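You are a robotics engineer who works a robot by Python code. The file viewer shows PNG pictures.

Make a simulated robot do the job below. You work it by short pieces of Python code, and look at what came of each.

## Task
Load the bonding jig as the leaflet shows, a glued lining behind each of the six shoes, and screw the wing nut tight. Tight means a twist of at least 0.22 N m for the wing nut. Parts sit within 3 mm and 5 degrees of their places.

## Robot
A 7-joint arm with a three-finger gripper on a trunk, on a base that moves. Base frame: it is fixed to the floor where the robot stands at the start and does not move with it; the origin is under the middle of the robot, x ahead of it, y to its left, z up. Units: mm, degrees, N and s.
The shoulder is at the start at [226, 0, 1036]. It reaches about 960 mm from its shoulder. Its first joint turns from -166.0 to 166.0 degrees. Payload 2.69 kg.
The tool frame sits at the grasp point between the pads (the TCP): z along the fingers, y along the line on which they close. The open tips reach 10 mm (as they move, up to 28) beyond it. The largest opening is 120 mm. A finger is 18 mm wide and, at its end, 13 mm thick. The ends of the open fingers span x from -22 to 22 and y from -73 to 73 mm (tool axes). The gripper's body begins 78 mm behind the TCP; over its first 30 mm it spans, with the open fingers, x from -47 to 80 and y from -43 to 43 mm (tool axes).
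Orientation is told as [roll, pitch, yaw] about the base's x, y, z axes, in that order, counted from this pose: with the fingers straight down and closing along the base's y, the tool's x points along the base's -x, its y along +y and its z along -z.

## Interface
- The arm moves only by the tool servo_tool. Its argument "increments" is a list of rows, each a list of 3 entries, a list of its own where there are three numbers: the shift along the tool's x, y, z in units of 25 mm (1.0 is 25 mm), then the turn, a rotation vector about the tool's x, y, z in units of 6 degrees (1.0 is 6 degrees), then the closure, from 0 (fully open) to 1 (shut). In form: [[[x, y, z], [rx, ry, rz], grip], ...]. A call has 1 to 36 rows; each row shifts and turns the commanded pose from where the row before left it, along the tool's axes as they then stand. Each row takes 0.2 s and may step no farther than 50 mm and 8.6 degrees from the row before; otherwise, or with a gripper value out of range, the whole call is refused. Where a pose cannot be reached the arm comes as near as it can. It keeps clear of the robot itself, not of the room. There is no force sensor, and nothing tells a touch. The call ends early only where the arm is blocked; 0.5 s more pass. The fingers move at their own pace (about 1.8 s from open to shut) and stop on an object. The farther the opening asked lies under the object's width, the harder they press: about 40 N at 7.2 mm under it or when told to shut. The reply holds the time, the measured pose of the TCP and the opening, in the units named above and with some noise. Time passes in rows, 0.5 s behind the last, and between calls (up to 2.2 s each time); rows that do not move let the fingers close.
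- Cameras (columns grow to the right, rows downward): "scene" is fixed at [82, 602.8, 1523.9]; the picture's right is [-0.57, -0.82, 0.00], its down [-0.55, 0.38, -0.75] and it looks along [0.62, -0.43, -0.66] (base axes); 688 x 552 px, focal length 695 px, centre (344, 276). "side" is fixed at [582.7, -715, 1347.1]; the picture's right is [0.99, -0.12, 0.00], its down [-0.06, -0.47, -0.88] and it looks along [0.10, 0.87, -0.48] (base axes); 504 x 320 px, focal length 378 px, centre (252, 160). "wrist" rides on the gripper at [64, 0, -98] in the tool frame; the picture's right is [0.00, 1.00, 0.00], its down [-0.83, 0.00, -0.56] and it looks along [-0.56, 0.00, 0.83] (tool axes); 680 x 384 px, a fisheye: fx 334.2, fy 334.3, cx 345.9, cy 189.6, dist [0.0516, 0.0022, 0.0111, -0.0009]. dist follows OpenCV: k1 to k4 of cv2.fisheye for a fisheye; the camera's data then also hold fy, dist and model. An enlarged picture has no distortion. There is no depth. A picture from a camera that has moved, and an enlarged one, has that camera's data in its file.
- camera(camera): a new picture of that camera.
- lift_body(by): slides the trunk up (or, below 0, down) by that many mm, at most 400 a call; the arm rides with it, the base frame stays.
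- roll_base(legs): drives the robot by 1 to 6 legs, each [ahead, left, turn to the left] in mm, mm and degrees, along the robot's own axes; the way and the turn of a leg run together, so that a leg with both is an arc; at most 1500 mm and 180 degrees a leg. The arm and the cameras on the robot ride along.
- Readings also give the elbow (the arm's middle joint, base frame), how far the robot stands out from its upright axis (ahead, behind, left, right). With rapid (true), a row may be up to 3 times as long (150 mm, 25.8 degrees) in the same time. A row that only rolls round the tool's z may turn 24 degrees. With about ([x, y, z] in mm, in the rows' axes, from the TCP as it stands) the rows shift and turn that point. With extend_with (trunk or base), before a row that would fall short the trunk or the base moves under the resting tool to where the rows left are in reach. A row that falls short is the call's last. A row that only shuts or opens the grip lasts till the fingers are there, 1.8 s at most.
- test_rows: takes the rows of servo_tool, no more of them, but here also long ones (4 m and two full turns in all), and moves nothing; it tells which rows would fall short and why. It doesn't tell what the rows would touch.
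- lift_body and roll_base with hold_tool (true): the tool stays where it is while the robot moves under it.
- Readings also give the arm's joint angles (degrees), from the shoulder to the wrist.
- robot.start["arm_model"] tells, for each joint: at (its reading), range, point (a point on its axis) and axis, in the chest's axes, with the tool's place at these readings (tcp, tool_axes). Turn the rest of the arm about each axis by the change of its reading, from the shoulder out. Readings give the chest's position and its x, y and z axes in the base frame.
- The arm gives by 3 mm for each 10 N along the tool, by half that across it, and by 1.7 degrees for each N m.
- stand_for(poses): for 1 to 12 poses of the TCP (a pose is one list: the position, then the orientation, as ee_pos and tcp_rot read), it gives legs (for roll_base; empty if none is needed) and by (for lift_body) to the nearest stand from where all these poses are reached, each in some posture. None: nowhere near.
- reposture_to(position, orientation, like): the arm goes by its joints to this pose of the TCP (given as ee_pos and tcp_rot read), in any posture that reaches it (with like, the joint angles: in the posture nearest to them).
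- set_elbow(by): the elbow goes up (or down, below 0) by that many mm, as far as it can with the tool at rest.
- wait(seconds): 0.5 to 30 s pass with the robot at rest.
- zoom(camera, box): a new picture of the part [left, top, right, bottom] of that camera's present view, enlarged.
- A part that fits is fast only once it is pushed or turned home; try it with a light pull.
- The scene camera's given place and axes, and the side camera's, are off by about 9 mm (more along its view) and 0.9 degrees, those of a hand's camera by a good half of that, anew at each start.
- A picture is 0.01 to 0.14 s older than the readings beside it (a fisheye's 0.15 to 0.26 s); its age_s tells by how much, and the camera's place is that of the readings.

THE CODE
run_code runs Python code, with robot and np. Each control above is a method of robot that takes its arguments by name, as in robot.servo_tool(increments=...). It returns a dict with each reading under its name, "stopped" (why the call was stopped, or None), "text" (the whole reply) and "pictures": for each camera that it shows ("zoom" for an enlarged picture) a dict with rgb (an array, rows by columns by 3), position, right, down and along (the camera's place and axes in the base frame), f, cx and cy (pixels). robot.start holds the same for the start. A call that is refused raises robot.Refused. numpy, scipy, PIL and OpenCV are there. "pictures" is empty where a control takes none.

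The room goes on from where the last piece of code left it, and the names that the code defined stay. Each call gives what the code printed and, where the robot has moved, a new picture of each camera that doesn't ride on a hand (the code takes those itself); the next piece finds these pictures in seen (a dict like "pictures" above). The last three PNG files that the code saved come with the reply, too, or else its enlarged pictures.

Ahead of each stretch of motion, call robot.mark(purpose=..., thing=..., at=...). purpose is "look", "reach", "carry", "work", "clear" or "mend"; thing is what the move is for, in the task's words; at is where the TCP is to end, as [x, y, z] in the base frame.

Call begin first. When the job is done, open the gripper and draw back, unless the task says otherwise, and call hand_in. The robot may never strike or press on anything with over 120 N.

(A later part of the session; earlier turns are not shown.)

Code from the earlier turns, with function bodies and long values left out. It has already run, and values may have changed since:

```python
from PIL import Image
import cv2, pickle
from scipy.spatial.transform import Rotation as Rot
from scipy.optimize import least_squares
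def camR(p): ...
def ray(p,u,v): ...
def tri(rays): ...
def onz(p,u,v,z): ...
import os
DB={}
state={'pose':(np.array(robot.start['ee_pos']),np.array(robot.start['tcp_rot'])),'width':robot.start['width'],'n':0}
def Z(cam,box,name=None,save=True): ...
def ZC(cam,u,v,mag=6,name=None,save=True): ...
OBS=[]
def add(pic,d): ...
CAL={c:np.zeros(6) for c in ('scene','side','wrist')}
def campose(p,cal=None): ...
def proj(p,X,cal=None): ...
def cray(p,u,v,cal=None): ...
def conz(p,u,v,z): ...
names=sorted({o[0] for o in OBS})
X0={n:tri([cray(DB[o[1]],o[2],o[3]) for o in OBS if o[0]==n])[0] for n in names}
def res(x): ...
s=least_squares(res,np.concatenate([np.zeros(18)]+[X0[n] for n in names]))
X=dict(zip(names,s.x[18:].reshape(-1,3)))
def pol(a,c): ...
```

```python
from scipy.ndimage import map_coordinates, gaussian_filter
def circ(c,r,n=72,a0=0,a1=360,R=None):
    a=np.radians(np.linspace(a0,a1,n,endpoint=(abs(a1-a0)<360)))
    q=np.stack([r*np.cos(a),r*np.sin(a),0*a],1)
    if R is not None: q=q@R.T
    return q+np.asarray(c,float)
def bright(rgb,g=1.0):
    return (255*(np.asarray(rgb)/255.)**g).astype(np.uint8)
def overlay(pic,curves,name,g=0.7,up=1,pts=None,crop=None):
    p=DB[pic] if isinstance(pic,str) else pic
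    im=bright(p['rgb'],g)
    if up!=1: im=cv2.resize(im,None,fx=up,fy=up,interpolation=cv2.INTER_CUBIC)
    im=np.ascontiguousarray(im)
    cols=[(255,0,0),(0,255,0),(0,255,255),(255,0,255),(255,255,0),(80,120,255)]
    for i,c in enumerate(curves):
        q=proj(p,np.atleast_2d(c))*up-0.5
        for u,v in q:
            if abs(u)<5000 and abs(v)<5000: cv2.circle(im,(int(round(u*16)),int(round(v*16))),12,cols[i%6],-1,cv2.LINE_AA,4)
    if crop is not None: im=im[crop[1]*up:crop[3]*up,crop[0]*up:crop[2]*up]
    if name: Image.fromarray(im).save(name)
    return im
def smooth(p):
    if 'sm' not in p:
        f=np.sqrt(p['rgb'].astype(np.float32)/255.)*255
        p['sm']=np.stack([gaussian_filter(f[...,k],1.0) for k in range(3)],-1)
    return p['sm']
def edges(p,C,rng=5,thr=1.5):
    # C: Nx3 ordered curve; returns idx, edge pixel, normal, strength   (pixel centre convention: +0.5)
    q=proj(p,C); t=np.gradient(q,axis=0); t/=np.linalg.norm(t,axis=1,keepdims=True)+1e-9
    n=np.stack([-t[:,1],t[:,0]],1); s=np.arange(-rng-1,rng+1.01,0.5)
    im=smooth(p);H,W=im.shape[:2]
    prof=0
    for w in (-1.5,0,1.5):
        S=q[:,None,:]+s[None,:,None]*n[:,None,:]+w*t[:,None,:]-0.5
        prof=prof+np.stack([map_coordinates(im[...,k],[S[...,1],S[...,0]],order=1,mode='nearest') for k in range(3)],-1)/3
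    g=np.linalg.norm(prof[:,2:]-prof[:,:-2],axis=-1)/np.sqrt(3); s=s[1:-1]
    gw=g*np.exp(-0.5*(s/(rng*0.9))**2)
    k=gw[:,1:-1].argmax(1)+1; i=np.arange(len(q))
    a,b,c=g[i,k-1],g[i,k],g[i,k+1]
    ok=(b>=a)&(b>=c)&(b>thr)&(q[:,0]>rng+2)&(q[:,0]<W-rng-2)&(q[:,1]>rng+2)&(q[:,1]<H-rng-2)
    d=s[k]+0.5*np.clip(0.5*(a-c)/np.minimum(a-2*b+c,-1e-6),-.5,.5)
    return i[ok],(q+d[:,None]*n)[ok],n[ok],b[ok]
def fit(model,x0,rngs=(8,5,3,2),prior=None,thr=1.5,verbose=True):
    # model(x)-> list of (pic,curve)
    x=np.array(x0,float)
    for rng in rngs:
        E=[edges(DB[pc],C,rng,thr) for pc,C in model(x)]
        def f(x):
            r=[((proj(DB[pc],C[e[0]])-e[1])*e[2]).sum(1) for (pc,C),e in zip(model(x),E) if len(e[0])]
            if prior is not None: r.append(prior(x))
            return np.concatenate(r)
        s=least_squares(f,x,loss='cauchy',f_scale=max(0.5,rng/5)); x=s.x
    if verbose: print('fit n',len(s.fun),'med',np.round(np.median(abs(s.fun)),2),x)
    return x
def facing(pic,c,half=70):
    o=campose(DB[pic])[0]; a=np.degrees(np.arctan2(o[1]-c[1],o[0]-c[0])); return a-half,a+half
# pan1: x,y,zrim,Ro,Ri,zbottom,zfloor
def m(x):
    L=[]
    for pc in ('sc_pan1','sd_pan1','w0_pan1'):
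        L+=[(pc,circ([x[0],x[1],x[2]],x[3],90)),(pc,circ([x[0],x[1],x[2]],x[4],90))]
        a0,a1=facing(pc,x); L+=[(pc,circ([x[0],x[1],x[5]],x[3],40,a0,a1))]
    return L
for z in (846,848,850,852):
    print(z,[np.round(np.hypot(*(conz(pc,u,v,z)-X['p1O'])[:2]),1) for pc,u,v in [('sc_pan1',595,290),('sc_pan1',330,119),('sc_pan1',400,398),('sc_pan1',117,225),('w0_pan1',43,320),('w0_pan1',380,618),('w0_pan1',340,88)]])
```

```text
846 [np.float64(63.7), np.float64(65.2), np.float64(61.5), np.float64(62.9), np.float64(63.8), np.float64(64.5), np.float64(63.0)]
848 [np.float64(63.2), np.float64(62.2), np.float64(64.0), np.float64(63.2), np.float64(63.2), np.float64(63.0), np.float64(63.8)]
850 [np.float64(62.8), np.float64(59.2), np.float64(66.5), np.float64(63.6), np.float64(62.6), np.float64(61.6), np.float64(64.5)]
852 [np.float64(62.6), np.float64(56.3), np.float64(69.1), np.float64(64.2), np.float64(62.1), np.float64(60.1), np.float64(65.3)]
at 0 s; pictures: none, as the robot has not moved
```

```python
x=fit(m,[634.3,-196.7,847.5,63.2,59.2,830.3])
def show(model,x,pcs,**kw):
    for i,pc in enumerate(pcs): overlay(pc,[C for q,C in model(x) if q==pc],f'o{i}.png',**kw)
def mb(x):
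    L=[]
    for pc in ('sc_base','sd_base'):
        a0,a1=facing(pc,x)
        L+=[(pc,circ([x[0],x[1],x[2]],x[3],90)),(pc,circ([x[0],x[1],x[4]],x[3],40,a0,a1)),(pc,circ([x[0],x[1],x[2]],x[5],14,a0,a1))]
    return L
print(conz('sc_base',44,283,857),conz('sc_base',650,300,857))
xb=fit(mb,[598.5,214.4,857.3,74.5,845,5])
def mc(x):
    L=[]
    for pc in ('sc_cones','sd_lid'):
        for c in (x[0:2],x[2:4]):
            L+=[(pc,circ([*c,x[4]],x[5],60)),(pc,circ([*c,x[4]],x[6],60)),(pc,circ([*c,x[7]],x[8],40)),(pc,circ([*c,x[7]],x[9],30))]
    return L
print(conz('sc_cones',294,345,859),conz('sc_cones',594,345,859))
xc=fit(mc,[755.5,278.2,844.1,287.8,859.7,36,31,859.7,12,5.5])
def ml(x):
    L=[]
    for pc in ('sc_lid','sd_lid'):
        a0,a1=facing(pc,x)
        L+=[(pc,circ([*x[:2],x[2]],x[3],90)),(pc,circ([*x[:2],x[4]],x[3],40,a0,a1)),(pc,circ([*x[:2],x[5]],x[6],40)),(pc,circ([*x[:2],x[5]],x[7],30))]
    return L
print(conz('sc_lid',124,282,848.4),conz('sc_lid',571,282,848.4))
xl=fit(ml,[829.9,146.6,848.4,59,844.4,861,15,5.5])
overlay('w0_pan1',[C for q,C in m(x) if q=='w0_pan1'],'o0.png')
overlay('sc_base',[C for q,C in mb(xb) if q=='sc_base'],'o1.png')
overlay('sd_lid',[C for q,C in mc(xc)+ml(xl) if q=='sd_lid'],'o2.png',up=2)
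```

```text
fit n 378 med 0.25 [ 634.68 -196.78  847.18   63.68   59.48  830.37]
[637.2  277.29 857.  ] [550.73 158.06 857.  ]
fit n 146 med 0.31 [598.15 214.64 857.34  74.18 845.27   3.27]
[775.12 308.17 859.  ] [735.11 248.2  859.  ]
fit n 628 med 0.13 [755.49 278.02 844.28 287.58 859.33  36.03  30.63 859.35  11.9    5.43]
[860.28 197.23 848.4 ] [794.36  98.37 848.4 ]
fit n 289 med 0.24 [829.74 146.27 848.09  59.49 843.26 860.36  15.83   5.4 ]
at 0 s; pictures: o0.png, o1.png, o2.png
```

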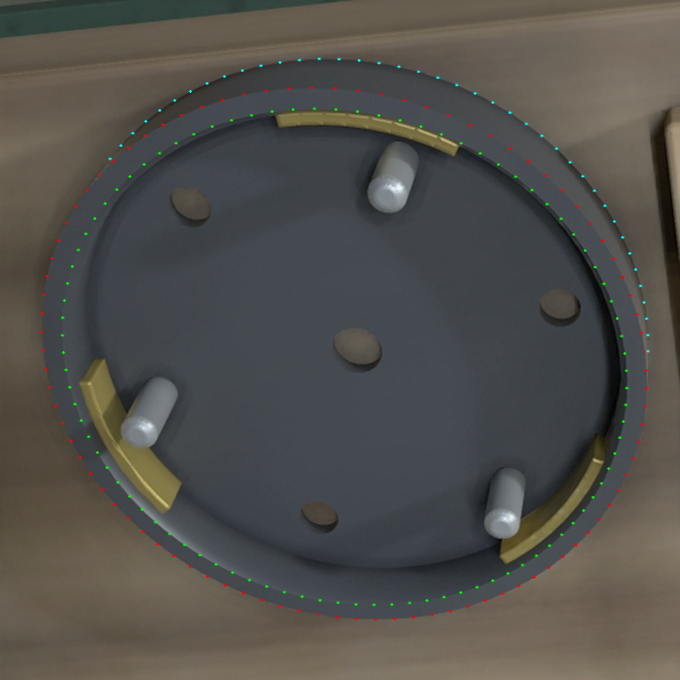

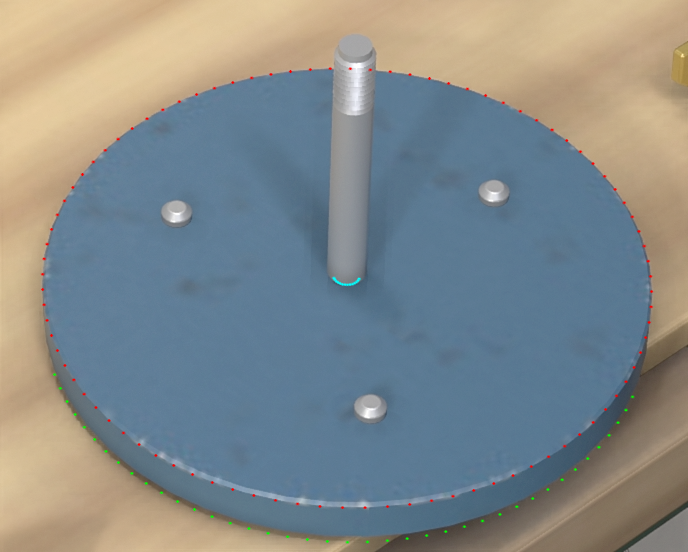

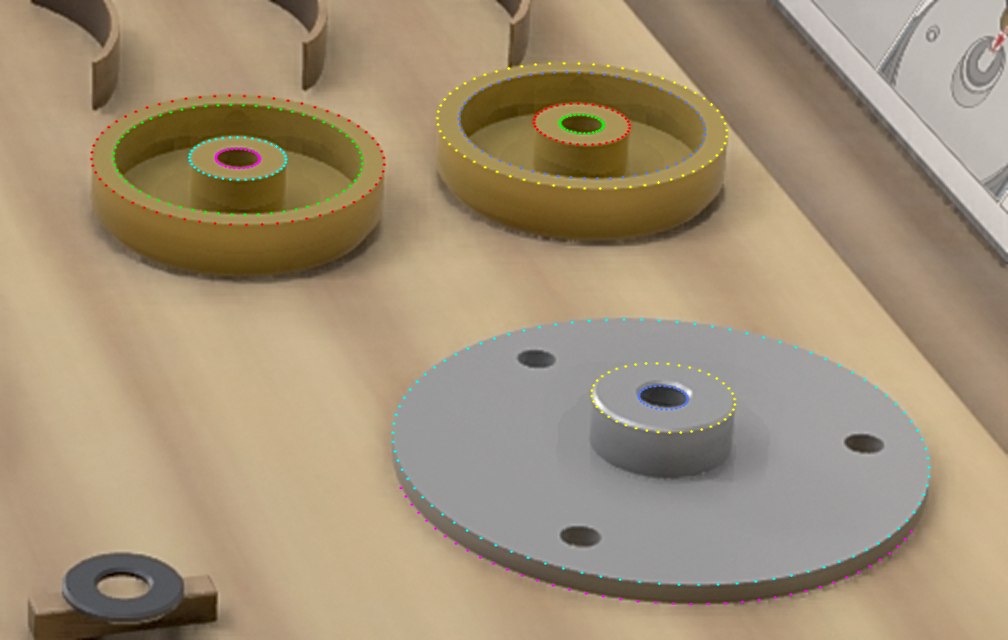

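```python
ZC('scene',272,378,6,'sc_lin12');ZC('scene',228,335,6,'sc_lin34',False);ZC('scene',190,292,6,'sc_lin56',False)
ZC('side',222,138,6,'sd_lin123');ZC('side',270,134,6,'sd_lin456')
ZC('scene',207,432,6,'sc_sh12',False);ZC('scene',160,375,6,'sc_sh34',False);ZC('scene',118,325,6,'sc_sh56',False)
# brass pad corners, pan 1
for z in (844,845,846,847):
    print(z)
    for pc,u,v in [('w0_pan1',276,116),('w0_pan1',279,127),('w0_pan1',459,146),('w0_pan1',454,156),('w0_pan1',80,382),('w0_pan1',91,381),('w0_pan1',164,513),('w0_pan1',171,506),('sc_pan1',371,146),('sc_pan1',491,185),('sd_pan1',293,38),('sd_pan1',372,71)]:
        d=conz(pc,u,v,z)-[634.68,-196.78,0]; print((round(float(np.hypot(d[0],d[1])),1),round(float(np.degrees(np.arctan2(d[1],d[0]))),1)),end=' ')
    print()
```

```text
844
(57.5, -171.6) (55.2, -171.5) (57.5, 151.9) (55.1, 152.0) (58.3, -87.5) (55.9, -87.6) (58.3, -51.6) (55.7, -51.9) (57.0, -52.8) (59.3, -87.2) (58.8, 68.9) (59.1, 33.8) 
845
(57.8, -171.9) (55.5, -171.9) (57.9, 152.0) (55.5, 152.0) (57.9, -88.0) (55.5, -88.2) (57.7, -51.9) (55.0, -52.2) (55.5, -52.7) (58.0, -88.0) (57.7, 68.6) (58.3, 33.0) 
846
(58.1, -172.2) (55.9, -172.2) (58.3, 152.1) (55.9, 152.1) (57.5, -88.5) (55.1, -88.7) (57.0, -52.2) (54.3, -52.5) (54.0, -52.6) (56.7, -88.8) (56.7, 68.3) (57.6, 32.2) 
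847
(58.5, -172.4) (56.2, -172.5) (58.7, 152.1) (56.3, 152.2) (57.1, -89.1) (54.7, -89.3) (56.3, -52.5) (53.7, -52.8) (52.5, -52.6) (55.4, -89.6) (55.6, 68.0) (56.8, 31.4)
at 0 s; pictures: sc_lin12.png, sd_lin123.png, sd_lin456.png
```

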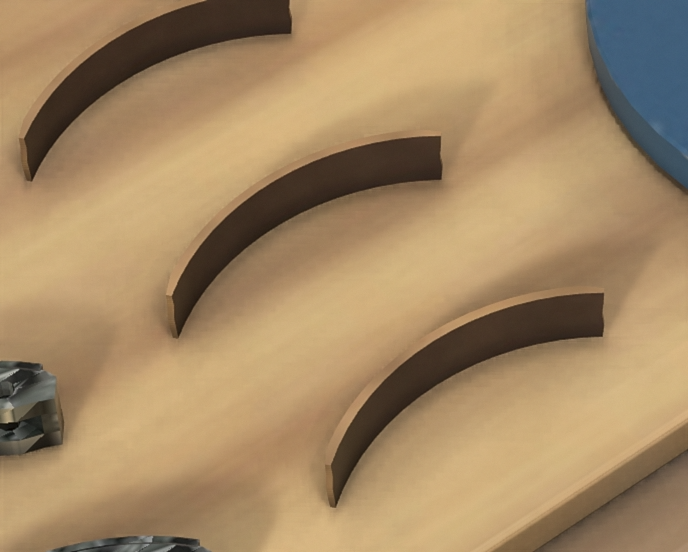

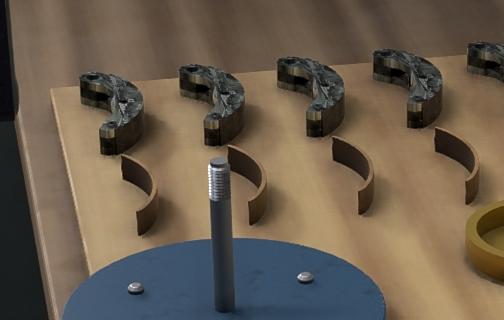

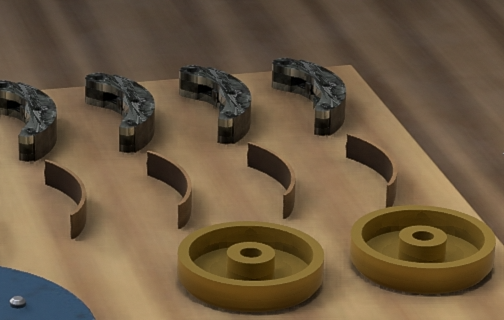

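```python
def T(*obs): 
    return tri([cray(DB[pc],u,v) for pc,u,v in obs])
print(T(('sc_lin12',331,466),('sd_lin123',122,155)),T(('sc_lin12',335,507),('sd_lin123',123,180)))
print(T(('sc_lin12',604,293),('sd_lin123',137,210)),T(('sc_lin12',603,336),('sd_lin123',139,235)))
def mfloor(x):
    return [('w0_pan1',circ([634.68,-196.78,834.3],x[0],60,-110,60)),('sc_pan1',circ([634.68,-196.78,834.3],x[0],30,-45,10)),('sd_pan1',circ([634.68,-196.78,834.3],x[0],30,75,140))]
xf=fit(mfloor,[57.5],thr=0.5)
ZC('wrist',250,175,6,'t0',False)
im=DB['t0']['rgb'].astype(float); Image.fromarray(np.clip(im*2.6,0,255).astype(np.uint8)).save('o0.png')
im=DB['sc_pan1']['rgb'].astype(float); Image.fromarray(np.clip(im*2.6,0,255).astype(np.uint8)).resize((1376,1104),Image.BICUBIC).save('o1.png')
Image.fromarray(DB['sc_sh12']['rgb']).resize((1376,1104),Image.BICUBIC).save('o2.png')
```

```text
(array([551.53, 390.66, 858.72]), [np.float64(0.4076317903944779), np.float64(0.40763179039450603)]) (array([551.6 , 390.46, 844.62]), [np.float64(0.067788232985288), np.float64(0.0677882329852671)])
(array([558.87, 322.11, 858.94]), [np.float64(0.49430141545972406), np.float64(0.4943014154598091)]) (array([559.18, 322.49, 844.86]), [np.float64(0.3704430630098136), np.float64(0.3704430630099098)])
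fit n 36 med 0.37 [58.03]
at 0 s; pictures: o0.png, o1.png, o2.png
```

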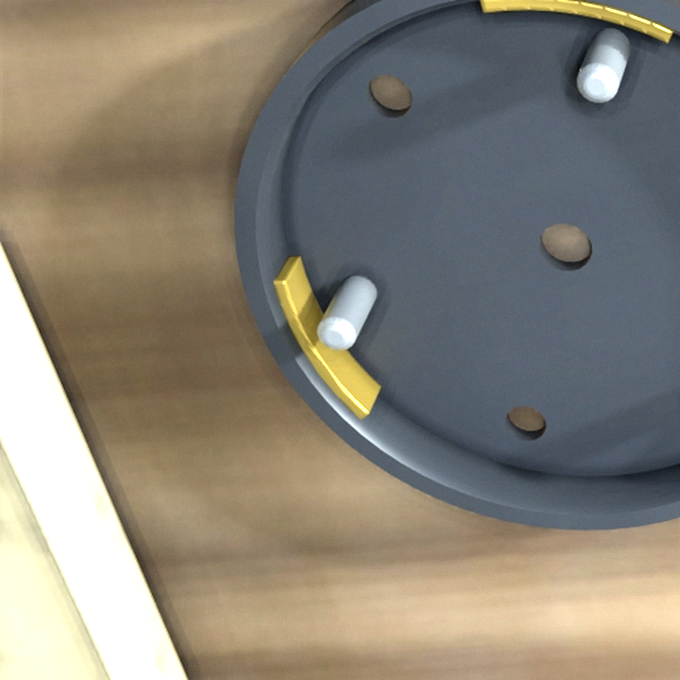

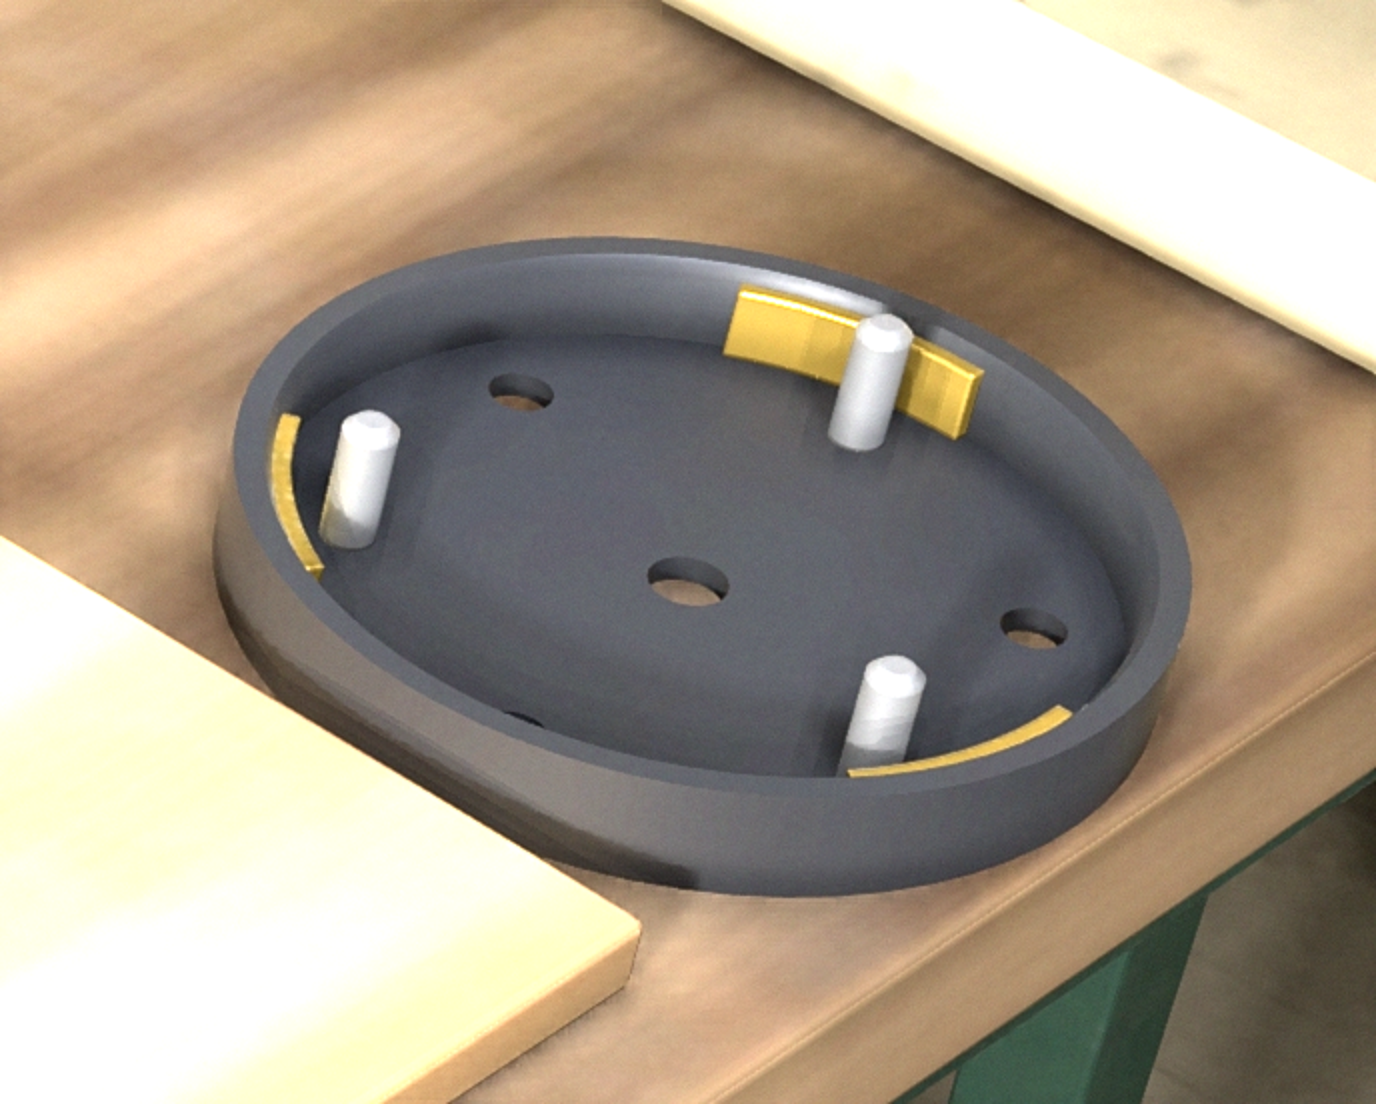

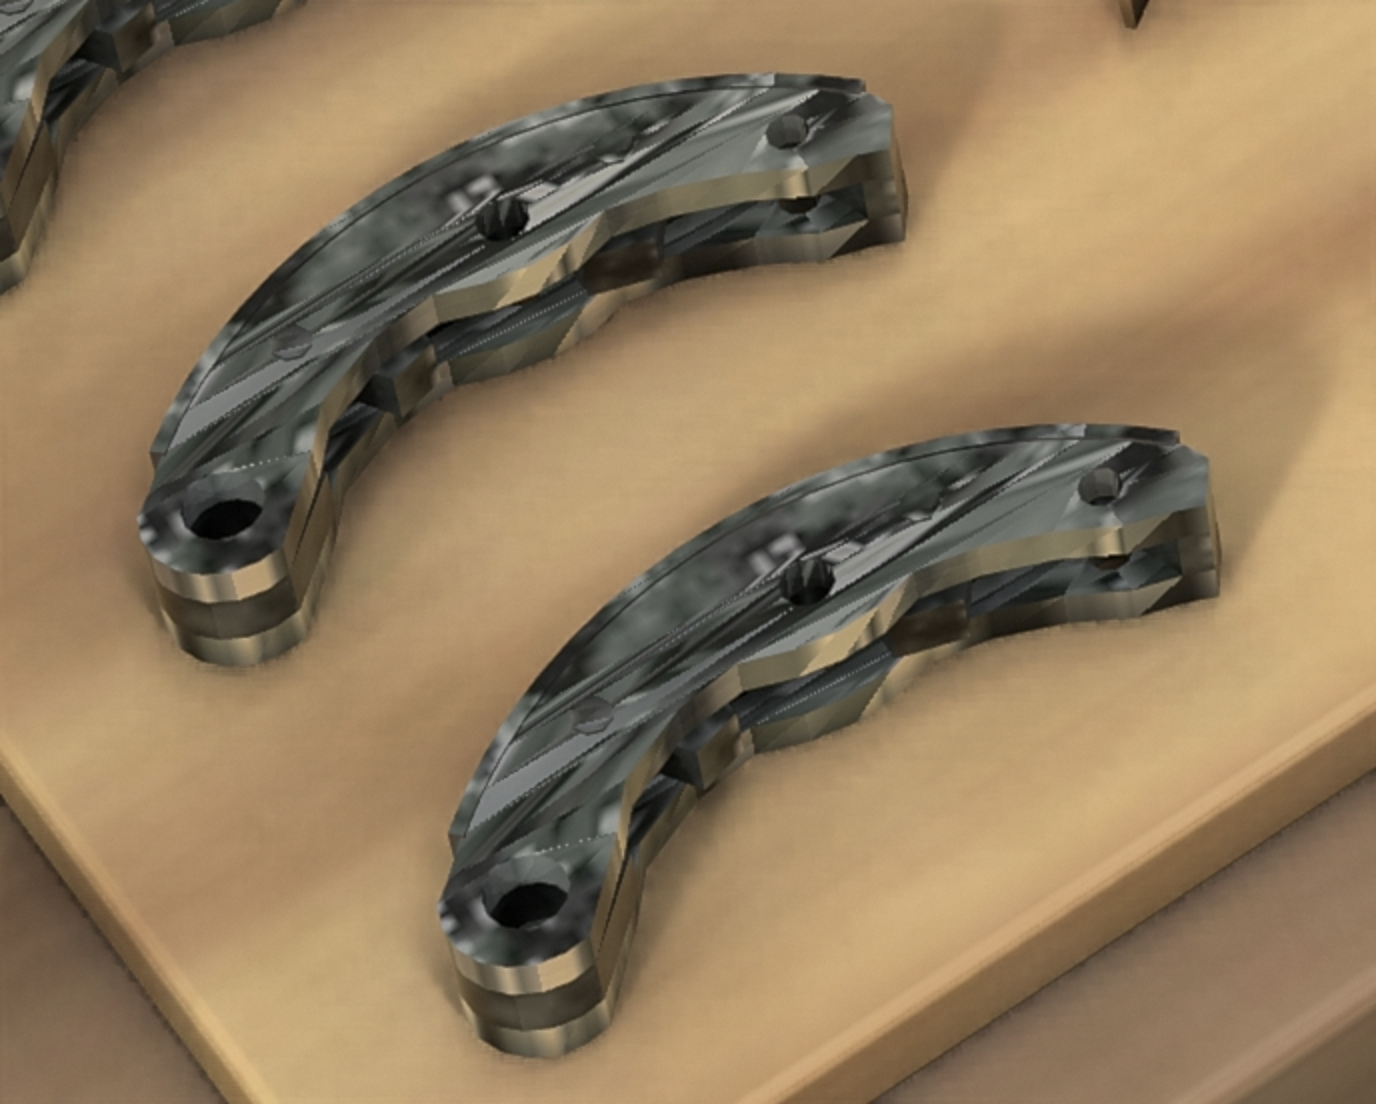

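```python
def ortho(pic,c,z,half=60,s=8,g=0.7,grid=10,curves=(),name=None,R=None):
    # top view: picture right = -y (base), up = +x
    p=DB[pic] if isinstance(pic,str) else pic
    n=int(2*half*s); a=(np.arange(n)+.5)/s-half
    YY,XX=np.meshgrid(-a,-a)
    Q=np.stack([XX,YY,np.zeros_like(XX)],-1)
    if R is not None: Q=Q@R.T
    q=proj(p,Q+[c[0],c[1],z]).astype(np.float32)-.5
    im=np.ascontiguousarray(cv2.remap(bright(p['rgb'],g),q[...,0],q[...,1],cv2.INTER_CUBIC))
    def px(P): P=np.atleast_2d(P); return np.stack([(c[1]-P[:,1]+half)*s-.5,(c[0]-P[:,0]+half)*s-.5],1)
    if grid:
        for xx in np.arange(np.ceil((c[0]-half)/grid)*grid,c[0]+half,grid):
            for yy in np.arange(np.ceil((c[1]-half)/grid)*grid,c[1]+half,grid):
                u,v=px([xx,yy])[0]; cv2.drawMarker(im,(int(round(u)),int(round(v))),(0,0,255),cv2.MARKER_CROSS,5,1)
            cv2.putText(im,str(int(xx)),(2,int(px([xx,0])[0,1])+4),0,.4,(255,255,255),1,cv2.LINE_AA)
        for yy in np.arange(np.ceil((c[1]-half)/grid)*grid,c[1]+half,grid):
            cv2.putText(im,str(int(yy)),(int(px([0,yy])[0,0])-12,12),0,.4,(255,255,255),1,cv2.LINE_AA)
    cols=[(255,0,0),(0,255,0),(0,255,255),(255,0,255),(255,255,0),(80,120,255)]
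    for i,C in enumerate(curves):
        for u,v in px(np.asarray(C)):
            cv2.circle(im,(int(round(u*16)),int(round(v*16))),14,cols[i%6],-1,cv2.LINE_AA,4)
    if name: Image.fromarray(im).save(name)
    return im
print(T(('sc_sh12',262.5,450),('sd_lin123',91,76)),T(('sc_sh12',604.5,229),('sd_lin123',114,135)))
print(conz('sc_sh12',262.5,450,859.7),conz('sc_sh12',604,229,859.7))
ortho('sc_sh12',(556,462),859.7,55,9,name='o0.png')
ortho('sc_lin12',(562,356),858.8,50,9,name='o1.png');
```

```text
(array([534.66, 496.7 , 861.22]), [np.float64(0.006207577703459394), np.float64(0.0062075777035083355)]) (array([546.97, 419.56, 857.54]), [np.float64(0.7201627535172911), np.float64(0.720162753517244)])
[535.69 496.46 859.7 ] [544.66 420.16 859.7 ]
at 0 s; pictures: o0.png, o1.png
```

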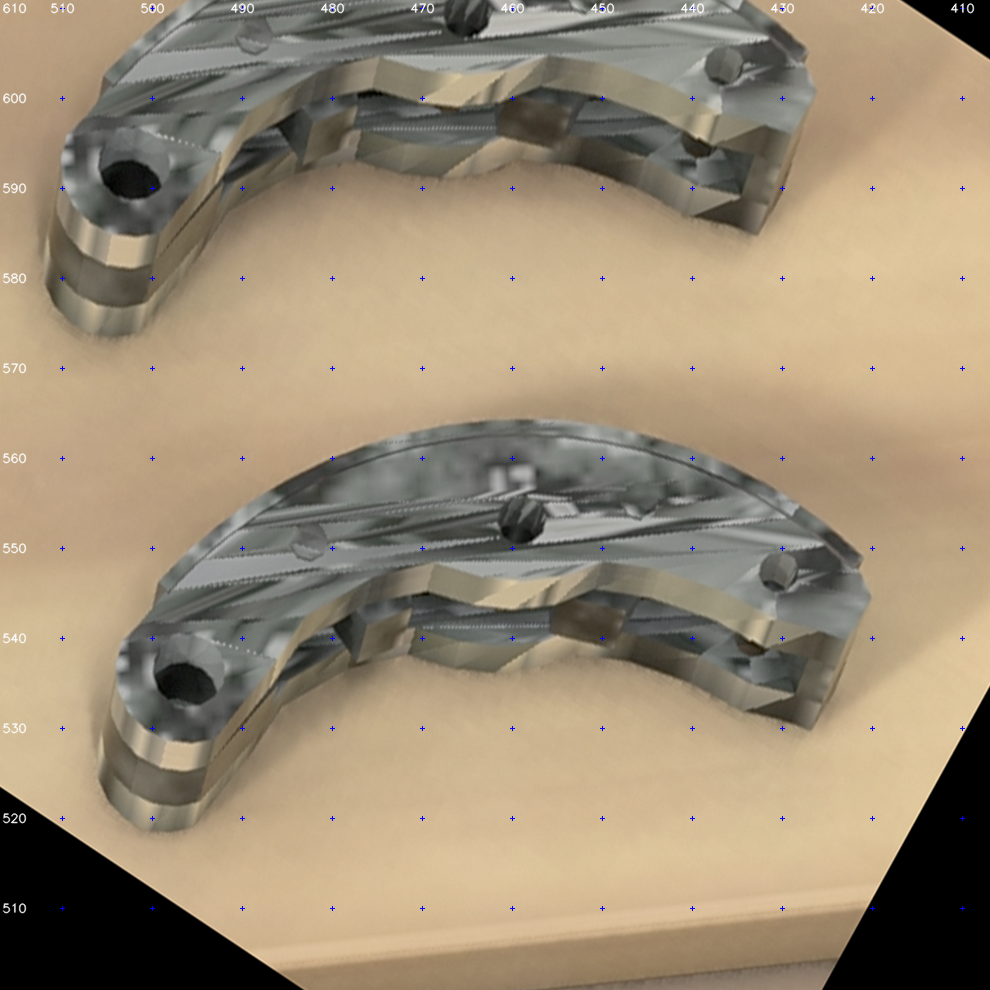

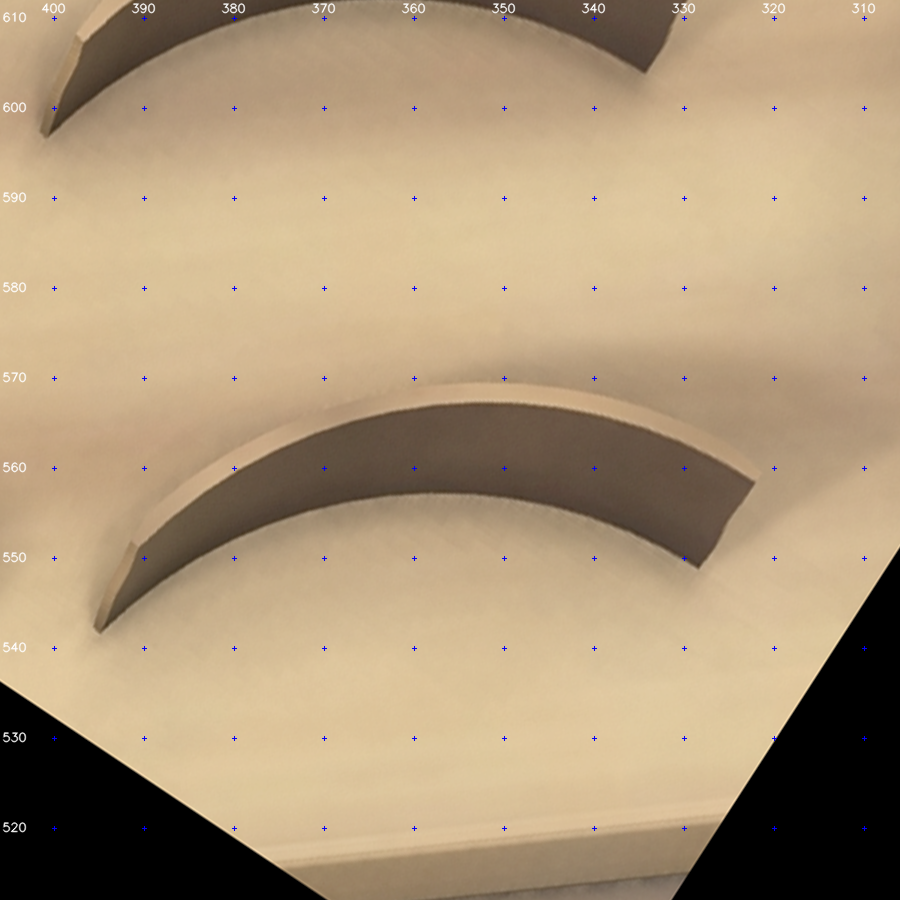

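```python
import time
R0=np.diag([-1.,1,-1])
def Rrpy(rpy): return Rot.from_euler('xyz',rpy,degrees=True).as_matrix()@R0
def Ry(psi,tilt=None):
    R=Rrpy([0,0,psi])
    return R if tilt is None else tilt@R
def rpy(R): return Rot.from_matrix(R@R0.T).as_euler('xyz',degrees=True)
CMD={'p':np.array(robot.start['ee_pos'],float),'R':Rrpy([0,0,0]),'psi':0.,'g':0.}
def rows_from(poses,start=None):
    p,R=start or (CMD['p'],CMD['R']); rows=[]
    for q,Q,g in poses:
        rows.append([list(map(float,R.T@(q-p)/25)),list(map(float,np.degrees(Rot.from_matrix(R.T@Q).as_rotvec())/6)),float(g)]); p,R=q,Q
    return rows
def test(way):
    poses=[];p,psi=CMD['p'],CMD['psi']
    for q,ps in way:
        q=np.array(q,float); n=max(1,int(np.ceil(abs(ps-psi)/45)),int(np.ceil(np.linalg.norm(q-p)/150)))
        for t in np.arange(1,n+1)/n: poses.append((p+(q-p)*t,Ry(psi+(ps-psi)*t),0))
        p,psi=q,ps
    r=robot.test_rows(increments=rows_from(poses)); return len(poses),r['text']
J=np.array([598.3,214.5])
def at(a,r,z,c=None): 
    c=J if c is None else c
    return np.array([c[0]+r*np.cos(np.radians(a)),c[1]+r*np.sin(np.radians(a)),z])
w0=[((673,-160,940),-46.6),((673,-160,863),-46.6),((673,-160,940),-46.6),(at(-28.4,53,975),-118.4),(at(-28.4,53,890),-118.4),(at(-28.4,53,975),-118.4)]
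print(test(w0))
for ps,g in ((-51.4,38.6),(68.6,158.6),(-171.4,-81.4),(-231.4,218.6),(8.6,98.6),(-111.4,-21.4)):
    print(ps,test(w0[:1]+w0[3:4]+[((567,356,920),-84),((567,356,882),-84),(at(g,56,960),ps),(at(g,56,900),ps)]))
print(test(w0[:1]+w0[3:4]+[((840,490,920),-84),((840,490,882),-84),((555,460,882),-84)]))
```

```text
(9, 'every row is in reach')
-51.4 (11, 'every row is in reach')
68.6 (13, 'every row is in reach')
-171.4 (11, 'every row is in reach')
-231.4 (13, 'every row is in reach')
8.6 (12, 'every row is in reach')
-111.4 (11, 'every row is in reach')
(11, 'would fall short: row 8, 9, 10 (row 8: the arm is stretched; short by 79.0 mm and 8.0 degrees; another posture of the arm reaches the last pose; with extend_with the robot looks for a place from which the rows are in reach)')
at 0 s; pictures: scene, side
```

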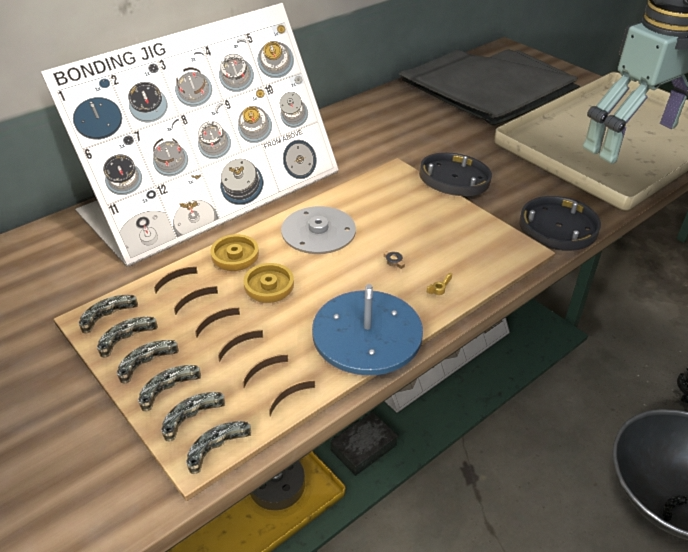

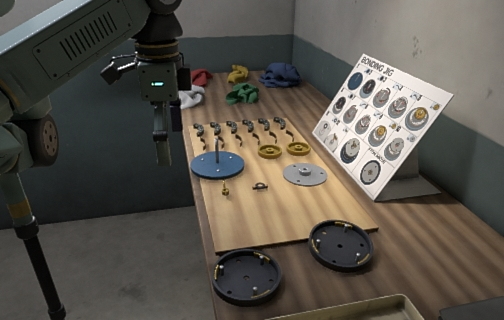

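```python
AM=robot.start['arm_model']
q0=np.array(AM['at']);PT=np.array(AM['point']);AX=np.array(AM['axis']);AX/=np.linalg.norm(AX,axis=1,keepdims=True);RG=np.array(AM['range'])
def FK(q,full=False):
    R=np.eye(3);t=np.zeros(3);pts=[]
    for i in range(7):
        pts.append(R@PT[i]+t)
        Ri=Rot.from_rotvec(AX[i]*np.radians(q[i]-q0[i])).as_matrix()
        t=t+R@(PT[i]-Ri@PT[i]);R=R@Ri
    o=(R@np.array(AM['tcp'])+t,R@np.array(AM['tool_axes']).T)
    return o+(pts,) if full else o
print(np.linalg.norm(PT[3]-PT[1]),np.linalg.norm(PT[5]-PT[3]),np.linalg.norm(FK([0,90,0,2,0,0,0],True)[2][5]-PT[1]),np.linalg.norm(FK([0,90,0,20,0,0,0],True)[2][5]-PT[1]),np.linalg.norm(FK([0,90,0,147,0,0,0],True)[2][5]-PT[1]))
def IK(p,R,chest,qi,w=0.02):
    def f(q):
        a,b=FK(q); return np.concatenate([a+chest-p,np.degrees(Rot.from_matrix(b@R.T).as_rotvec())*3,w*(q-qi)])
    s=least_squares(f,np.clip(qi,RG[:,0]+.1,RG[:,1]-.1),bounds=(RG[:,0],RG[:,1])); return s.x,np.linalg.norm(s.fun[:6])
keys=[((673,-160,863),-46.6),(at(-28.4,53,890),-118.4),((567,356,882),-84),(at(38.6,56,900),-51.4),(at(158.6,56,900),68.6),(at(-81.4,56,900),-171.4),((555,460,882),-84),((830,490,882),-84),((843,388,882),-84),((844,288,875),-84),((852,-140,870),-90),(at(218.6,56,915),-231.4),((598,214,950),0)]
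for st in [(0,200,0),(40,180,0),(60,200,0),(60,200,-60)]:
    ch=np.array([125.9+st[0],st[1],1036.5+st[2]]);q=q0.copy();print(st)
    for p,ps in keys:
        q[6]=np.clip(-110-ps,-170,170)
        q,e=IK(np.array(p,float),Ry(ps),ch,q); print('  ',np.round(p),ps,np.round(q),round(e,1),np.round(FK(q,True)[2][3]+ch))
r=robot.stand_for(poses=[[*map(float,p),0,0,float((ps+180)%360-180)] for p,ps in keys[:12]]);print(r['text'])
```

```text
361.74481336986713 361.77975344123394 721.200515129112 721.4036363433892 272.2402297604131
(0, 200, 0)
   [ 673 -160  863] -46.6 [  81.   93.  -84.   85.  -88.   97. -129.] 0.0 [ 314. -150. 1056.]
   [645. 189. 890.] -118.4 [ 61.  94. -79. 119. -81.  98.  -3.] 0.0 [ 430.  -97. 1071.]
   [567 356 882] -84 [ 40.  97. -80. 127. -78.  94.  -8.] 0.0 [ 522.   -1. 1085.]
   [642. 249. 900.] -51.4 [ 53.  97. -79. 118. -79.  97. -62.] 0.0 [ 468.  -64. 1086.]
   [546. 235. 900.] 68.6 [  61.   90.  -72.  136.  -76.  103. -172.] 0.0 [ 432.  -97. 1049.]
   [607. 159. 900.] -171.4 [ 67.  89. -73. 125. -81. 104.  50.] 0.0 [ 396. -119. 1042.]
   [555 460 882] -84 [ 21.  93. -79. 119. -82.  98.   3.] 0.0 [ 573.  103. 1062.]
   [830 490 882] -84 [  1.  95. -85.  53. -89.  97. -43.] 0.0 [ 585.  228. 1072.]
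   [843 388 882] -84 [ 15.  95. -84.  63. -88.  97. -47.] 0.0 [ 582.  143. 1070.]
   [844 288 875] -84 [ 27.  94. -84.  70. -89.  97. -52.] 0.0 [ 561.   67. 1064.]
   [ 852 -140  870] -90 [  43.   95.  -86.   28.  -91.   96. -104.] 0.1 [ 514.  -16. 1068.]
   [555. 180. 915.] -231.4 [ 70.  92. -70. 134. -75. 103. 118.] 0.0 [ 383. -125. 1059.]
   [598 214 950] 0 [  60.   96.  -68.  124.  -73.  104. -113.] 0.0 [ 433.  -92. 1086.]
(40, 180, 0)
   [ 673 -160  863] -46.6 [  88.   92.  -83.   96.  -87.   97. -125.] 0.0 [ 315. -178. 1052.]
   [645. 189. 890.] -118.4 [ 62.  95. -78. 126. -79.  97.   4.] 0.0 [ 465. -120. 1074.]
   [567 356 882] -84 [ 37.  99. -80. 132. -77.  92.   0.] 0.0 [ 571.   -5. 1097.]
   [642. 249. 900.] -51.4 [ 53.  99. -78. 125. -76.  94. -55.] 0.0 [ 506.  -84. 1099.]
   [546. 235. 900.] 68.6 [  61.   98.  -72.  142.  -71.   94. -166.] 0.0 [ 466. -116. 1096.]
   [607. 159. 900.] -171.4 [ 70.  96. -75. 132. -75.  97.  55.] 0.0 [ 417. -145. 1085.]
   [555 460 882] -84 [ 18. 101. -83. 122. -77.  90.   8.] 0.0 [ 612.  103. 1109.]
   [830 490 882] -84 [  3.  99. -90.  64. -82.  93. -35.] 0.0 [ 623.  194. 1091.]
   [843 388 882] -84 [ 17.  99. -89.  74. -82.  93. -39.] 0.0 [ 616.  108. 1091.]
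   [844 288 875] -84 [ 30.  98. -88.  81. -83.  93. -45.] 0.0 [ 591.   30. 1086.]
   [ 852 -140  870] -90 [ 56.  96. -89.  55. -86.  94. -91.] 0.0 [ 494.  -98. 1076.]
   [555. 180. 915.] -231.4 [ 71.  96. -69. 140. -70.  98. 123.] 0.0 [ 412. -147. 1088.]
   [598 214 950] 0 [  62.  101.  -68.  130.  -67.   99. -107.] 0.0 [ 461. -114. 1118.]
(60, 200, 0)
   [ 673 -160  863] -46.6 [  91.   92.  -82.   96.  -88.   97. -128.] 0.0 [ 314. -160. 1051.]
   [645. 189. 890.] -118.4 [ 67.  94. -77. 130. -78.  97.   2.] 0.0 [ 458. -116. 1072.]
   [567 356 882] -84 [ 41.  99. -78. 137. -75.  91.   1.] 0.0 [ 577.   -5. 1101.]
   [642. 249. 900.] -51.4 [ 58.  99. -77. 129. -75.  94. -56.] 0.0 [ 503.  -82. 1101.]
   [546. 235. 900.] 68.6 [  67.   98.  -71.  146.  -70.   94. -168.] 0.0 [ 457. -113. 1095.]
   [607. 159. 900.] -171.4 [ 76.  96. -74. 135. -74.  97.  53.] 0.0 [ 407. -138. 1082.]
   [555 460 882] -84 [ 21. 102. -82. 127. -76.  89.  11.] 0.0 [ 626.  105. 1114.]
   [830 490 882] -84 [  9. 100. -90.  73. -81.  93. -32.] 0.0 [ 642.  182. 1096.]
   [843 388 882] -84 [ 22.  99. -89.  81. -81.  93. -37.] 0.0 [ 628.   98. 1096.]
   [844 288 875] -84 [ 35.  98. -88.  87. -82.  93. -44.] 0.0 [ 598.   24. 1090.]
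   [ 852 -140  870] -90 [ 60.  96. -89.  58. -85.  94. -92.] 0.0 [ 495.  -93. 1077.]
   [555. 180. 915.] -231.4 [ 77.  96. -68. 143. -69.  98. 121.] 0.0 [ 399. -140. 1085.]
   [598 214 950] 0 [  67.  100.  -67.  134.  -66.   99. -109.] 0.0 [ 454. -110. 1115.]
(60, 200, -60)
   [ 673 -160  863] -46.6 [  90.   95.  -77.   94.  -84.  103. -128.] 0.0 [ 321. -158. 1015.]
   [645. 189. 890.] -118.4 [ 66.  98. -69. 126. -71. 102.   2.] 0.0 [ 460. -110. 1041.]
   [567 356 882] -84 [ 42. 106. -71. 133. -65.  92.  -2.] 0.0 [ 563.   -4. 1087.]
   [642. 249. 900.] -51.4 [ 58. 105. -71. 125. -66.  96. -58.] 0.0 [ 495.  -76. 1081.]
   [546. 235. 900.] 68.6 [  67.  102.  -61.  141.  -60.   98. -169.] 0.0 [ 451. -108. 1070.]
   [607. 159. 900.] -171.4 [ 75.  99. -65. 131. -66. 101.  53.] 0.0 [ 410. -132. 1050.]
   [555 460 882] -84 [ 23. 110. -77. 124. -66.  89.   8.] 0.0 [ 609.  102. 1107.]
   [830 490 882] -84 [  8. 106. -90.  69. -75.  95. -34.] 0.0 [ 634.  189. 1075.]
   [843 388 882] -84 [ 22. 106. -88.  78. -75.  95. -39.] 0.0 [ 621.  106. 1075.]
   [844 288 875] -84 [ 35. 104. -86.  84. -76.  96. -45.] 0.0 [ 593.   31. 1067.]
   [ 852 -140  870] -90 [ 59. 101. -88.  54. -82.  98. -94.] 0.0 [ 499.  -83. 1049.]
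   [555. 180. 915.] -231.4 [ 75.  99. -58. 139. -60. 103. 121.] 0.0 [ 404. -134. 1051.]
   [598 214 950] 0 [  66.  105.  -59.  129.  -59.  103. -110.] 0.0 [ 454. -102. 1084.]
legs: [[150.0, 150.0, 0.0]]
by: -100.0
at 0 s; pictures: scene, side
```

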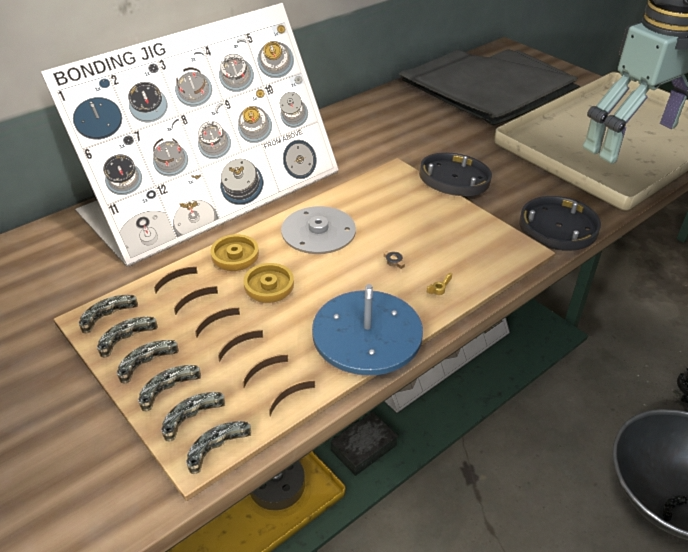

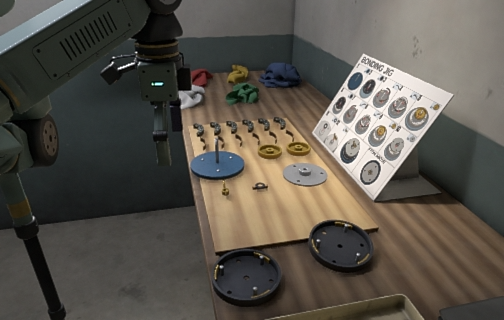

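```python
LOG=[]
def upd(r,quiet=False):
    state['pose']=(np.array(r['ee_pos'],float),np.array(r['tcp_rot'],float));state['width']=r['width'];state['n']+=1;state['r']=r
    LOG.append(dict(n=state['n'],p=state['pose'][0],rpy=state['pose'][1],w=r['width'],q=r['joint angles'],cp=CMD['p'].copy(),cR=CMD['R'].copy(),t=r['time_s']))
    if not quiet:
        dR=np.degrees(Rot.from_matrix(Rrpy(r['tcp_rot'])@CMD['R'].T).as_rotvec())
        print('t',r['time_s'],'pos',state['pose'][0],'rot',state['pose'][1],'w',r['width'],'| err',state['pose'][0]-CMD['p'],dR,'| q',r['joint angles'],'stopped',r['stopped'])
robot.mark(purpose='reach',thing='first pan of the bonding jig',at=[673,-160,863])
r=robot.roll_base(legs=[[30,150,0]],hold_tool=True); upd(r); print(r['text'])
r=robot.camera(camera='wrist'); print({a:b for a,b in r['pictures']['wrist'].items() if a!='rgb'})
```

```text
t 3.9 pos [ 517.8 -128.1 1076.9] rot [0. 0. 0.] w 120.1 | err [ 0.8 -5.2 -0.8] [0. 0. 0.] | q [103.4, 104.1, -55.5, 110.5, -62.2, 115.4, -162.1] stopped None
time_s: 3.9
ee_pos: [517.8, -128.1, 1076.9]
tcp_rot: [0.0, 0.0, 0.0]
width: 120.1
joint angles: [103.4, 104.1, -55.5, 110.5, -62.2, 115.4, -162.1]
elbow: [203.7, -194.8, 1144.4]
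trunk travel left (down, up): [-613.0, 0.0]
robot x, y, heading: [32.3, 146.6, -0.0]
stands out: [534.0, 306.0, 306.0, 412.0]
chest position: [157.5, 144.5, 1035.6]
chest axes: [[1.0, -0.0015, 0.0], [0.0015, 1.0, 0.0001], [0.0, -0.0001, 1.0]]
{'position': array([ 453.1, -129.9, 1175.7]), 'right': array([-0.,  1., -0.]), 'down': array([0.83, 0.  , 0.56]), 'along': array([ 0.56,  0.  , -0.83]), 'f': 334.2, 'cx': 345.9, 'cy': 189.6, 'fy': 334.3, 'dist': array([ 0.05,  0.  ,  0.01, -0.  ]), 'model': 'fisheye', 'age_s': 0.215}
at 4 s; pictures: scene, side
```

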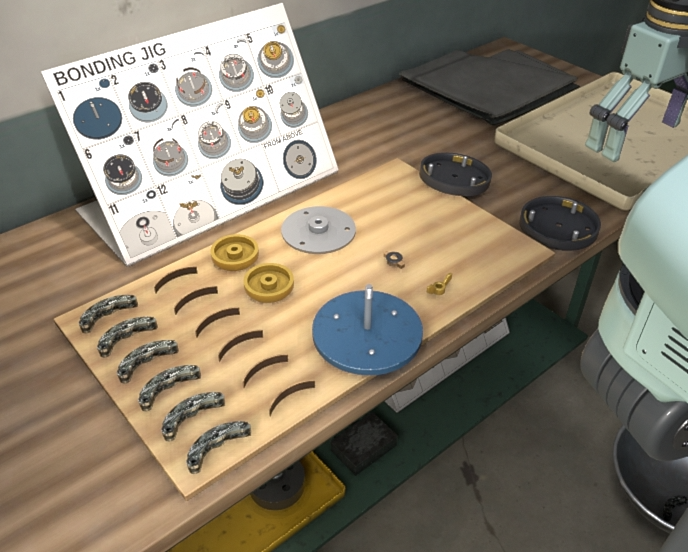

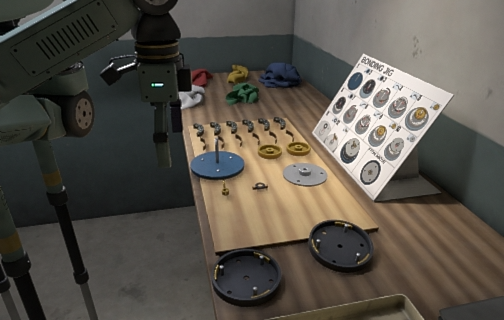

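```python
def tiltR(t): return Rot.from_rotvec(np.radians([t[0],t[1],0])).as_matrix()
CMD['p']=np.array([517.6,-128.2,1077.3]);CMD['tilt']=np.zeros(2)
def plan(way,v=36,w=8.0,blend=25,ramp=1.5):
    # way: list of dict(p,psi,tilt,g,v); g applies on the leg that leads to the waypoint
    K=[np.r_[CMD['p'],CMD['psi'],CMD['tilt']]];G=[CMD['g']];V=[v]
    for d in way:
        k=K[-1].copy()
        if 'p' in d:k[:3]=d['p']
        if 'dp' in d:k[:3]+=d['dp']
        if 'psi' in d:k[3]=d['psi']
        if 'tilt' in d:k[4:]=d['tilt']
        K.append(k);G.append(d.get('g',G[-1]));V.append(d.get('v',v))
    D=[K[0]];L=[1]
    def seg(a,b,i):
        for t in np.linspace(0,1,60)[1:]: D.append(a+(b-a)*t);L.append(i)
    cur=K[0]
    for i in range(1,len(K)):
        if i<len(K)-1:
            b=way[i-1].get('b',blend)
            l1=np.linalg.norm((K[i]-K[i-1])[:3])+1e-6;l2=np.linalg.norm((K[i+1]-K[i])[:3])+1e-6
            a=K[i]+(K[i-1]-K[i])*min(b/l1,.5);c=K[i]+(K[i+1]-K[i])*min(b/l2,.5)
            seg(cur,a,i)
            for t in np.linspace(0,1,30)[1:]: D.append((1-t)**2*a+2*t*(1-t)*K[i]+t*t*c);L.append(i if t<.5 else i+1)
            cur=c
        else: seg(cur,K[i],i)
    D=np.array(D);L=np.array(L);d=np.diff(D,axis=0)
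    ds=np.maximum(np.linalg.norm(d[:,:3],axis=1)/np.array(V)[L[1:]],np.linalg.norm(d[:,3:],axis=1)/w)+1e-9
    S=np.r_[0,np.cumsum(ds)];N=max(1,int(np.ceil(S[-1]+min(ramp,S[-1])-0.3*(S[-1]<0.6))))
    tt=np.linspace(0,N,400);ra=min(ramp,N/2);vel=np.minimum(1,np.minimum(tt,N-tt)/ra);cs=np.cumsum(vel);cs=cs/cs[-1]*S[-1]
    ss=np.interp(np.arange(1,N+1),tt,cs);ss[-1]=S[-1]
    out=[]
    for s_ in ss:
        k=np.array([np.interp(s_,S,D[:,j]) for j in range(6)]);i=L[min(np.searchsorted(S,s_),len(L)-1)]
        out.append((k,G[i]))
    return out
def runrows(out,**kw):
    for i in range(0,len(out),36):
        part=out[i:i+36]
        poses=[(k[:3],Ry(k[3],tiltR(k[4:])),g) for k,g in part]
        r=robot.servo_tool(increments=rows_from(poses),**kw)
        k,g=part[-1];CMD.update(p=k[:3].copy(),psi=float(k[3]),tilt=k[4:].copy(),R=poses[-1][1],g=g)
        upd(r)
        if r['stopped'] or 'short' in r['text']: print(r['text']); raise RuntimeError('stopped')
    return r
def move(*way,post=(),pre=(),check=False,**kw):
    out=plan(list(way),**kw) if way else []
    k0=np.r_[CMD['p'],CMD['psi'],CMD['tilt']]
    out=[(k0,g) for g in pre]+out
    out+=[((out[-1][0] if out else k0),g) for g in post]
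    if check:
        t=robot.test_rows(increments=rows_from([(k[:3],Ry(k[3],tiltR(k[4:])),g) for k,g in out[:36]]))['text']
        if 'every row' not in t: print(t); raise RuntimeError('reach')
    return runrows(out)
def W(name=None,save=True):
    p=dict(robot.camera(camera='wrist')['pictures']['wrist']);p['cam']='wrist';p['pose']=state['pose'];p['view']=state['n'];p['width']=state['width']
    state['W']=p
    if name and save: Image.fromarray(bright(p['rgb'],.75)).save(name+'.png')
    return p
MOUNT=np.array([64,0,-98.])
def camtool(p):
    # tool pose implied by the wrist camera's data
    Rc=camR(p); Rm=np.array([[0,1,0],[-.8309,0,-.5565],[-.5565,0,.8309]]).T
    U,S,Vt=np.linalg.svd(Rm);Rm=U@Vt
    R=Rc@Rm.T; return np.array(p['position'])-R@MOUNT,R
W(); print(camtool(state['W'])[0],rpy(camtool(state['W'])[1]))
ZC('wrist',292,157,5.5,'w1_pan1',False)
move(dict(p=[655,-160,975],psi=-46.6,g=0.6),check=True)
W('w2'); print(camtool(state['W'])[0],rpy(camtool(state['W'])[1]))
```

```text
[ 516.99 -129.79 1077.63] [-0.02  0.06  0.12]
t 6.0 pos [ 653.5 -160.   975.4] rot [ -0.1   0.2 -46.9] w 47.7 | err [-1.5  0.   0.4] [ 0.08  0.21 -0.3 ] | q [88.7, 108.2, -80.1, 96.5, -70.6, 97.4, -122.6] stopped None
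[ 654.78 -161.86  975.  ] [ -0.1    0.18 -46.55]
at 6 s; pictures: scene, side, w2.png
```

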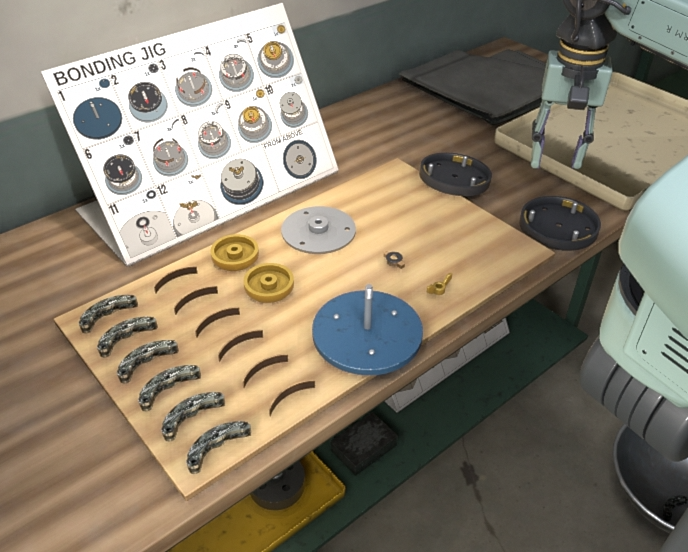

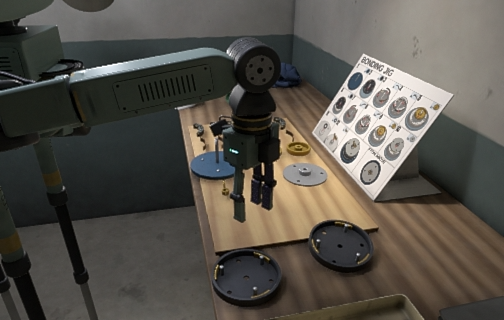

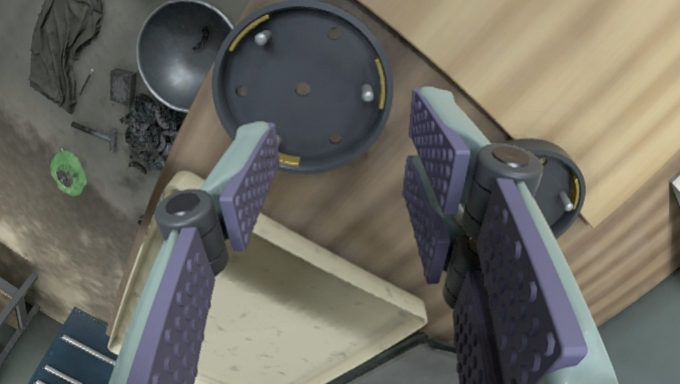

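```python
ZC('scene',560,140,6,'sc2_f');ZC('side',254,195,5,'sd2_f');ZC('wrist',303,95,3.6,'w2_pan1',False)
ZC('wrist',255,150,6,'w2_fa',False);ZC('wrist',435,135,5,'w2_fb',False)
for k in ('sc2_f','sd2_f'):
    im=bright(DB[k]['rgb'],.7);Image.fromarray(im).resize((im.shape[1]*2,im.shape[0]*2),Image.BICUBIC).save(k+'.png')
Image.fromarray(np.hstack([bright(DB[k]['rgb'],.7) for k in ('w2_fa','w2_fb')])).save('o0.png')
```

```text
at 6 s; pictures: sc2_f.png, sd2_f.png, o0.png
```

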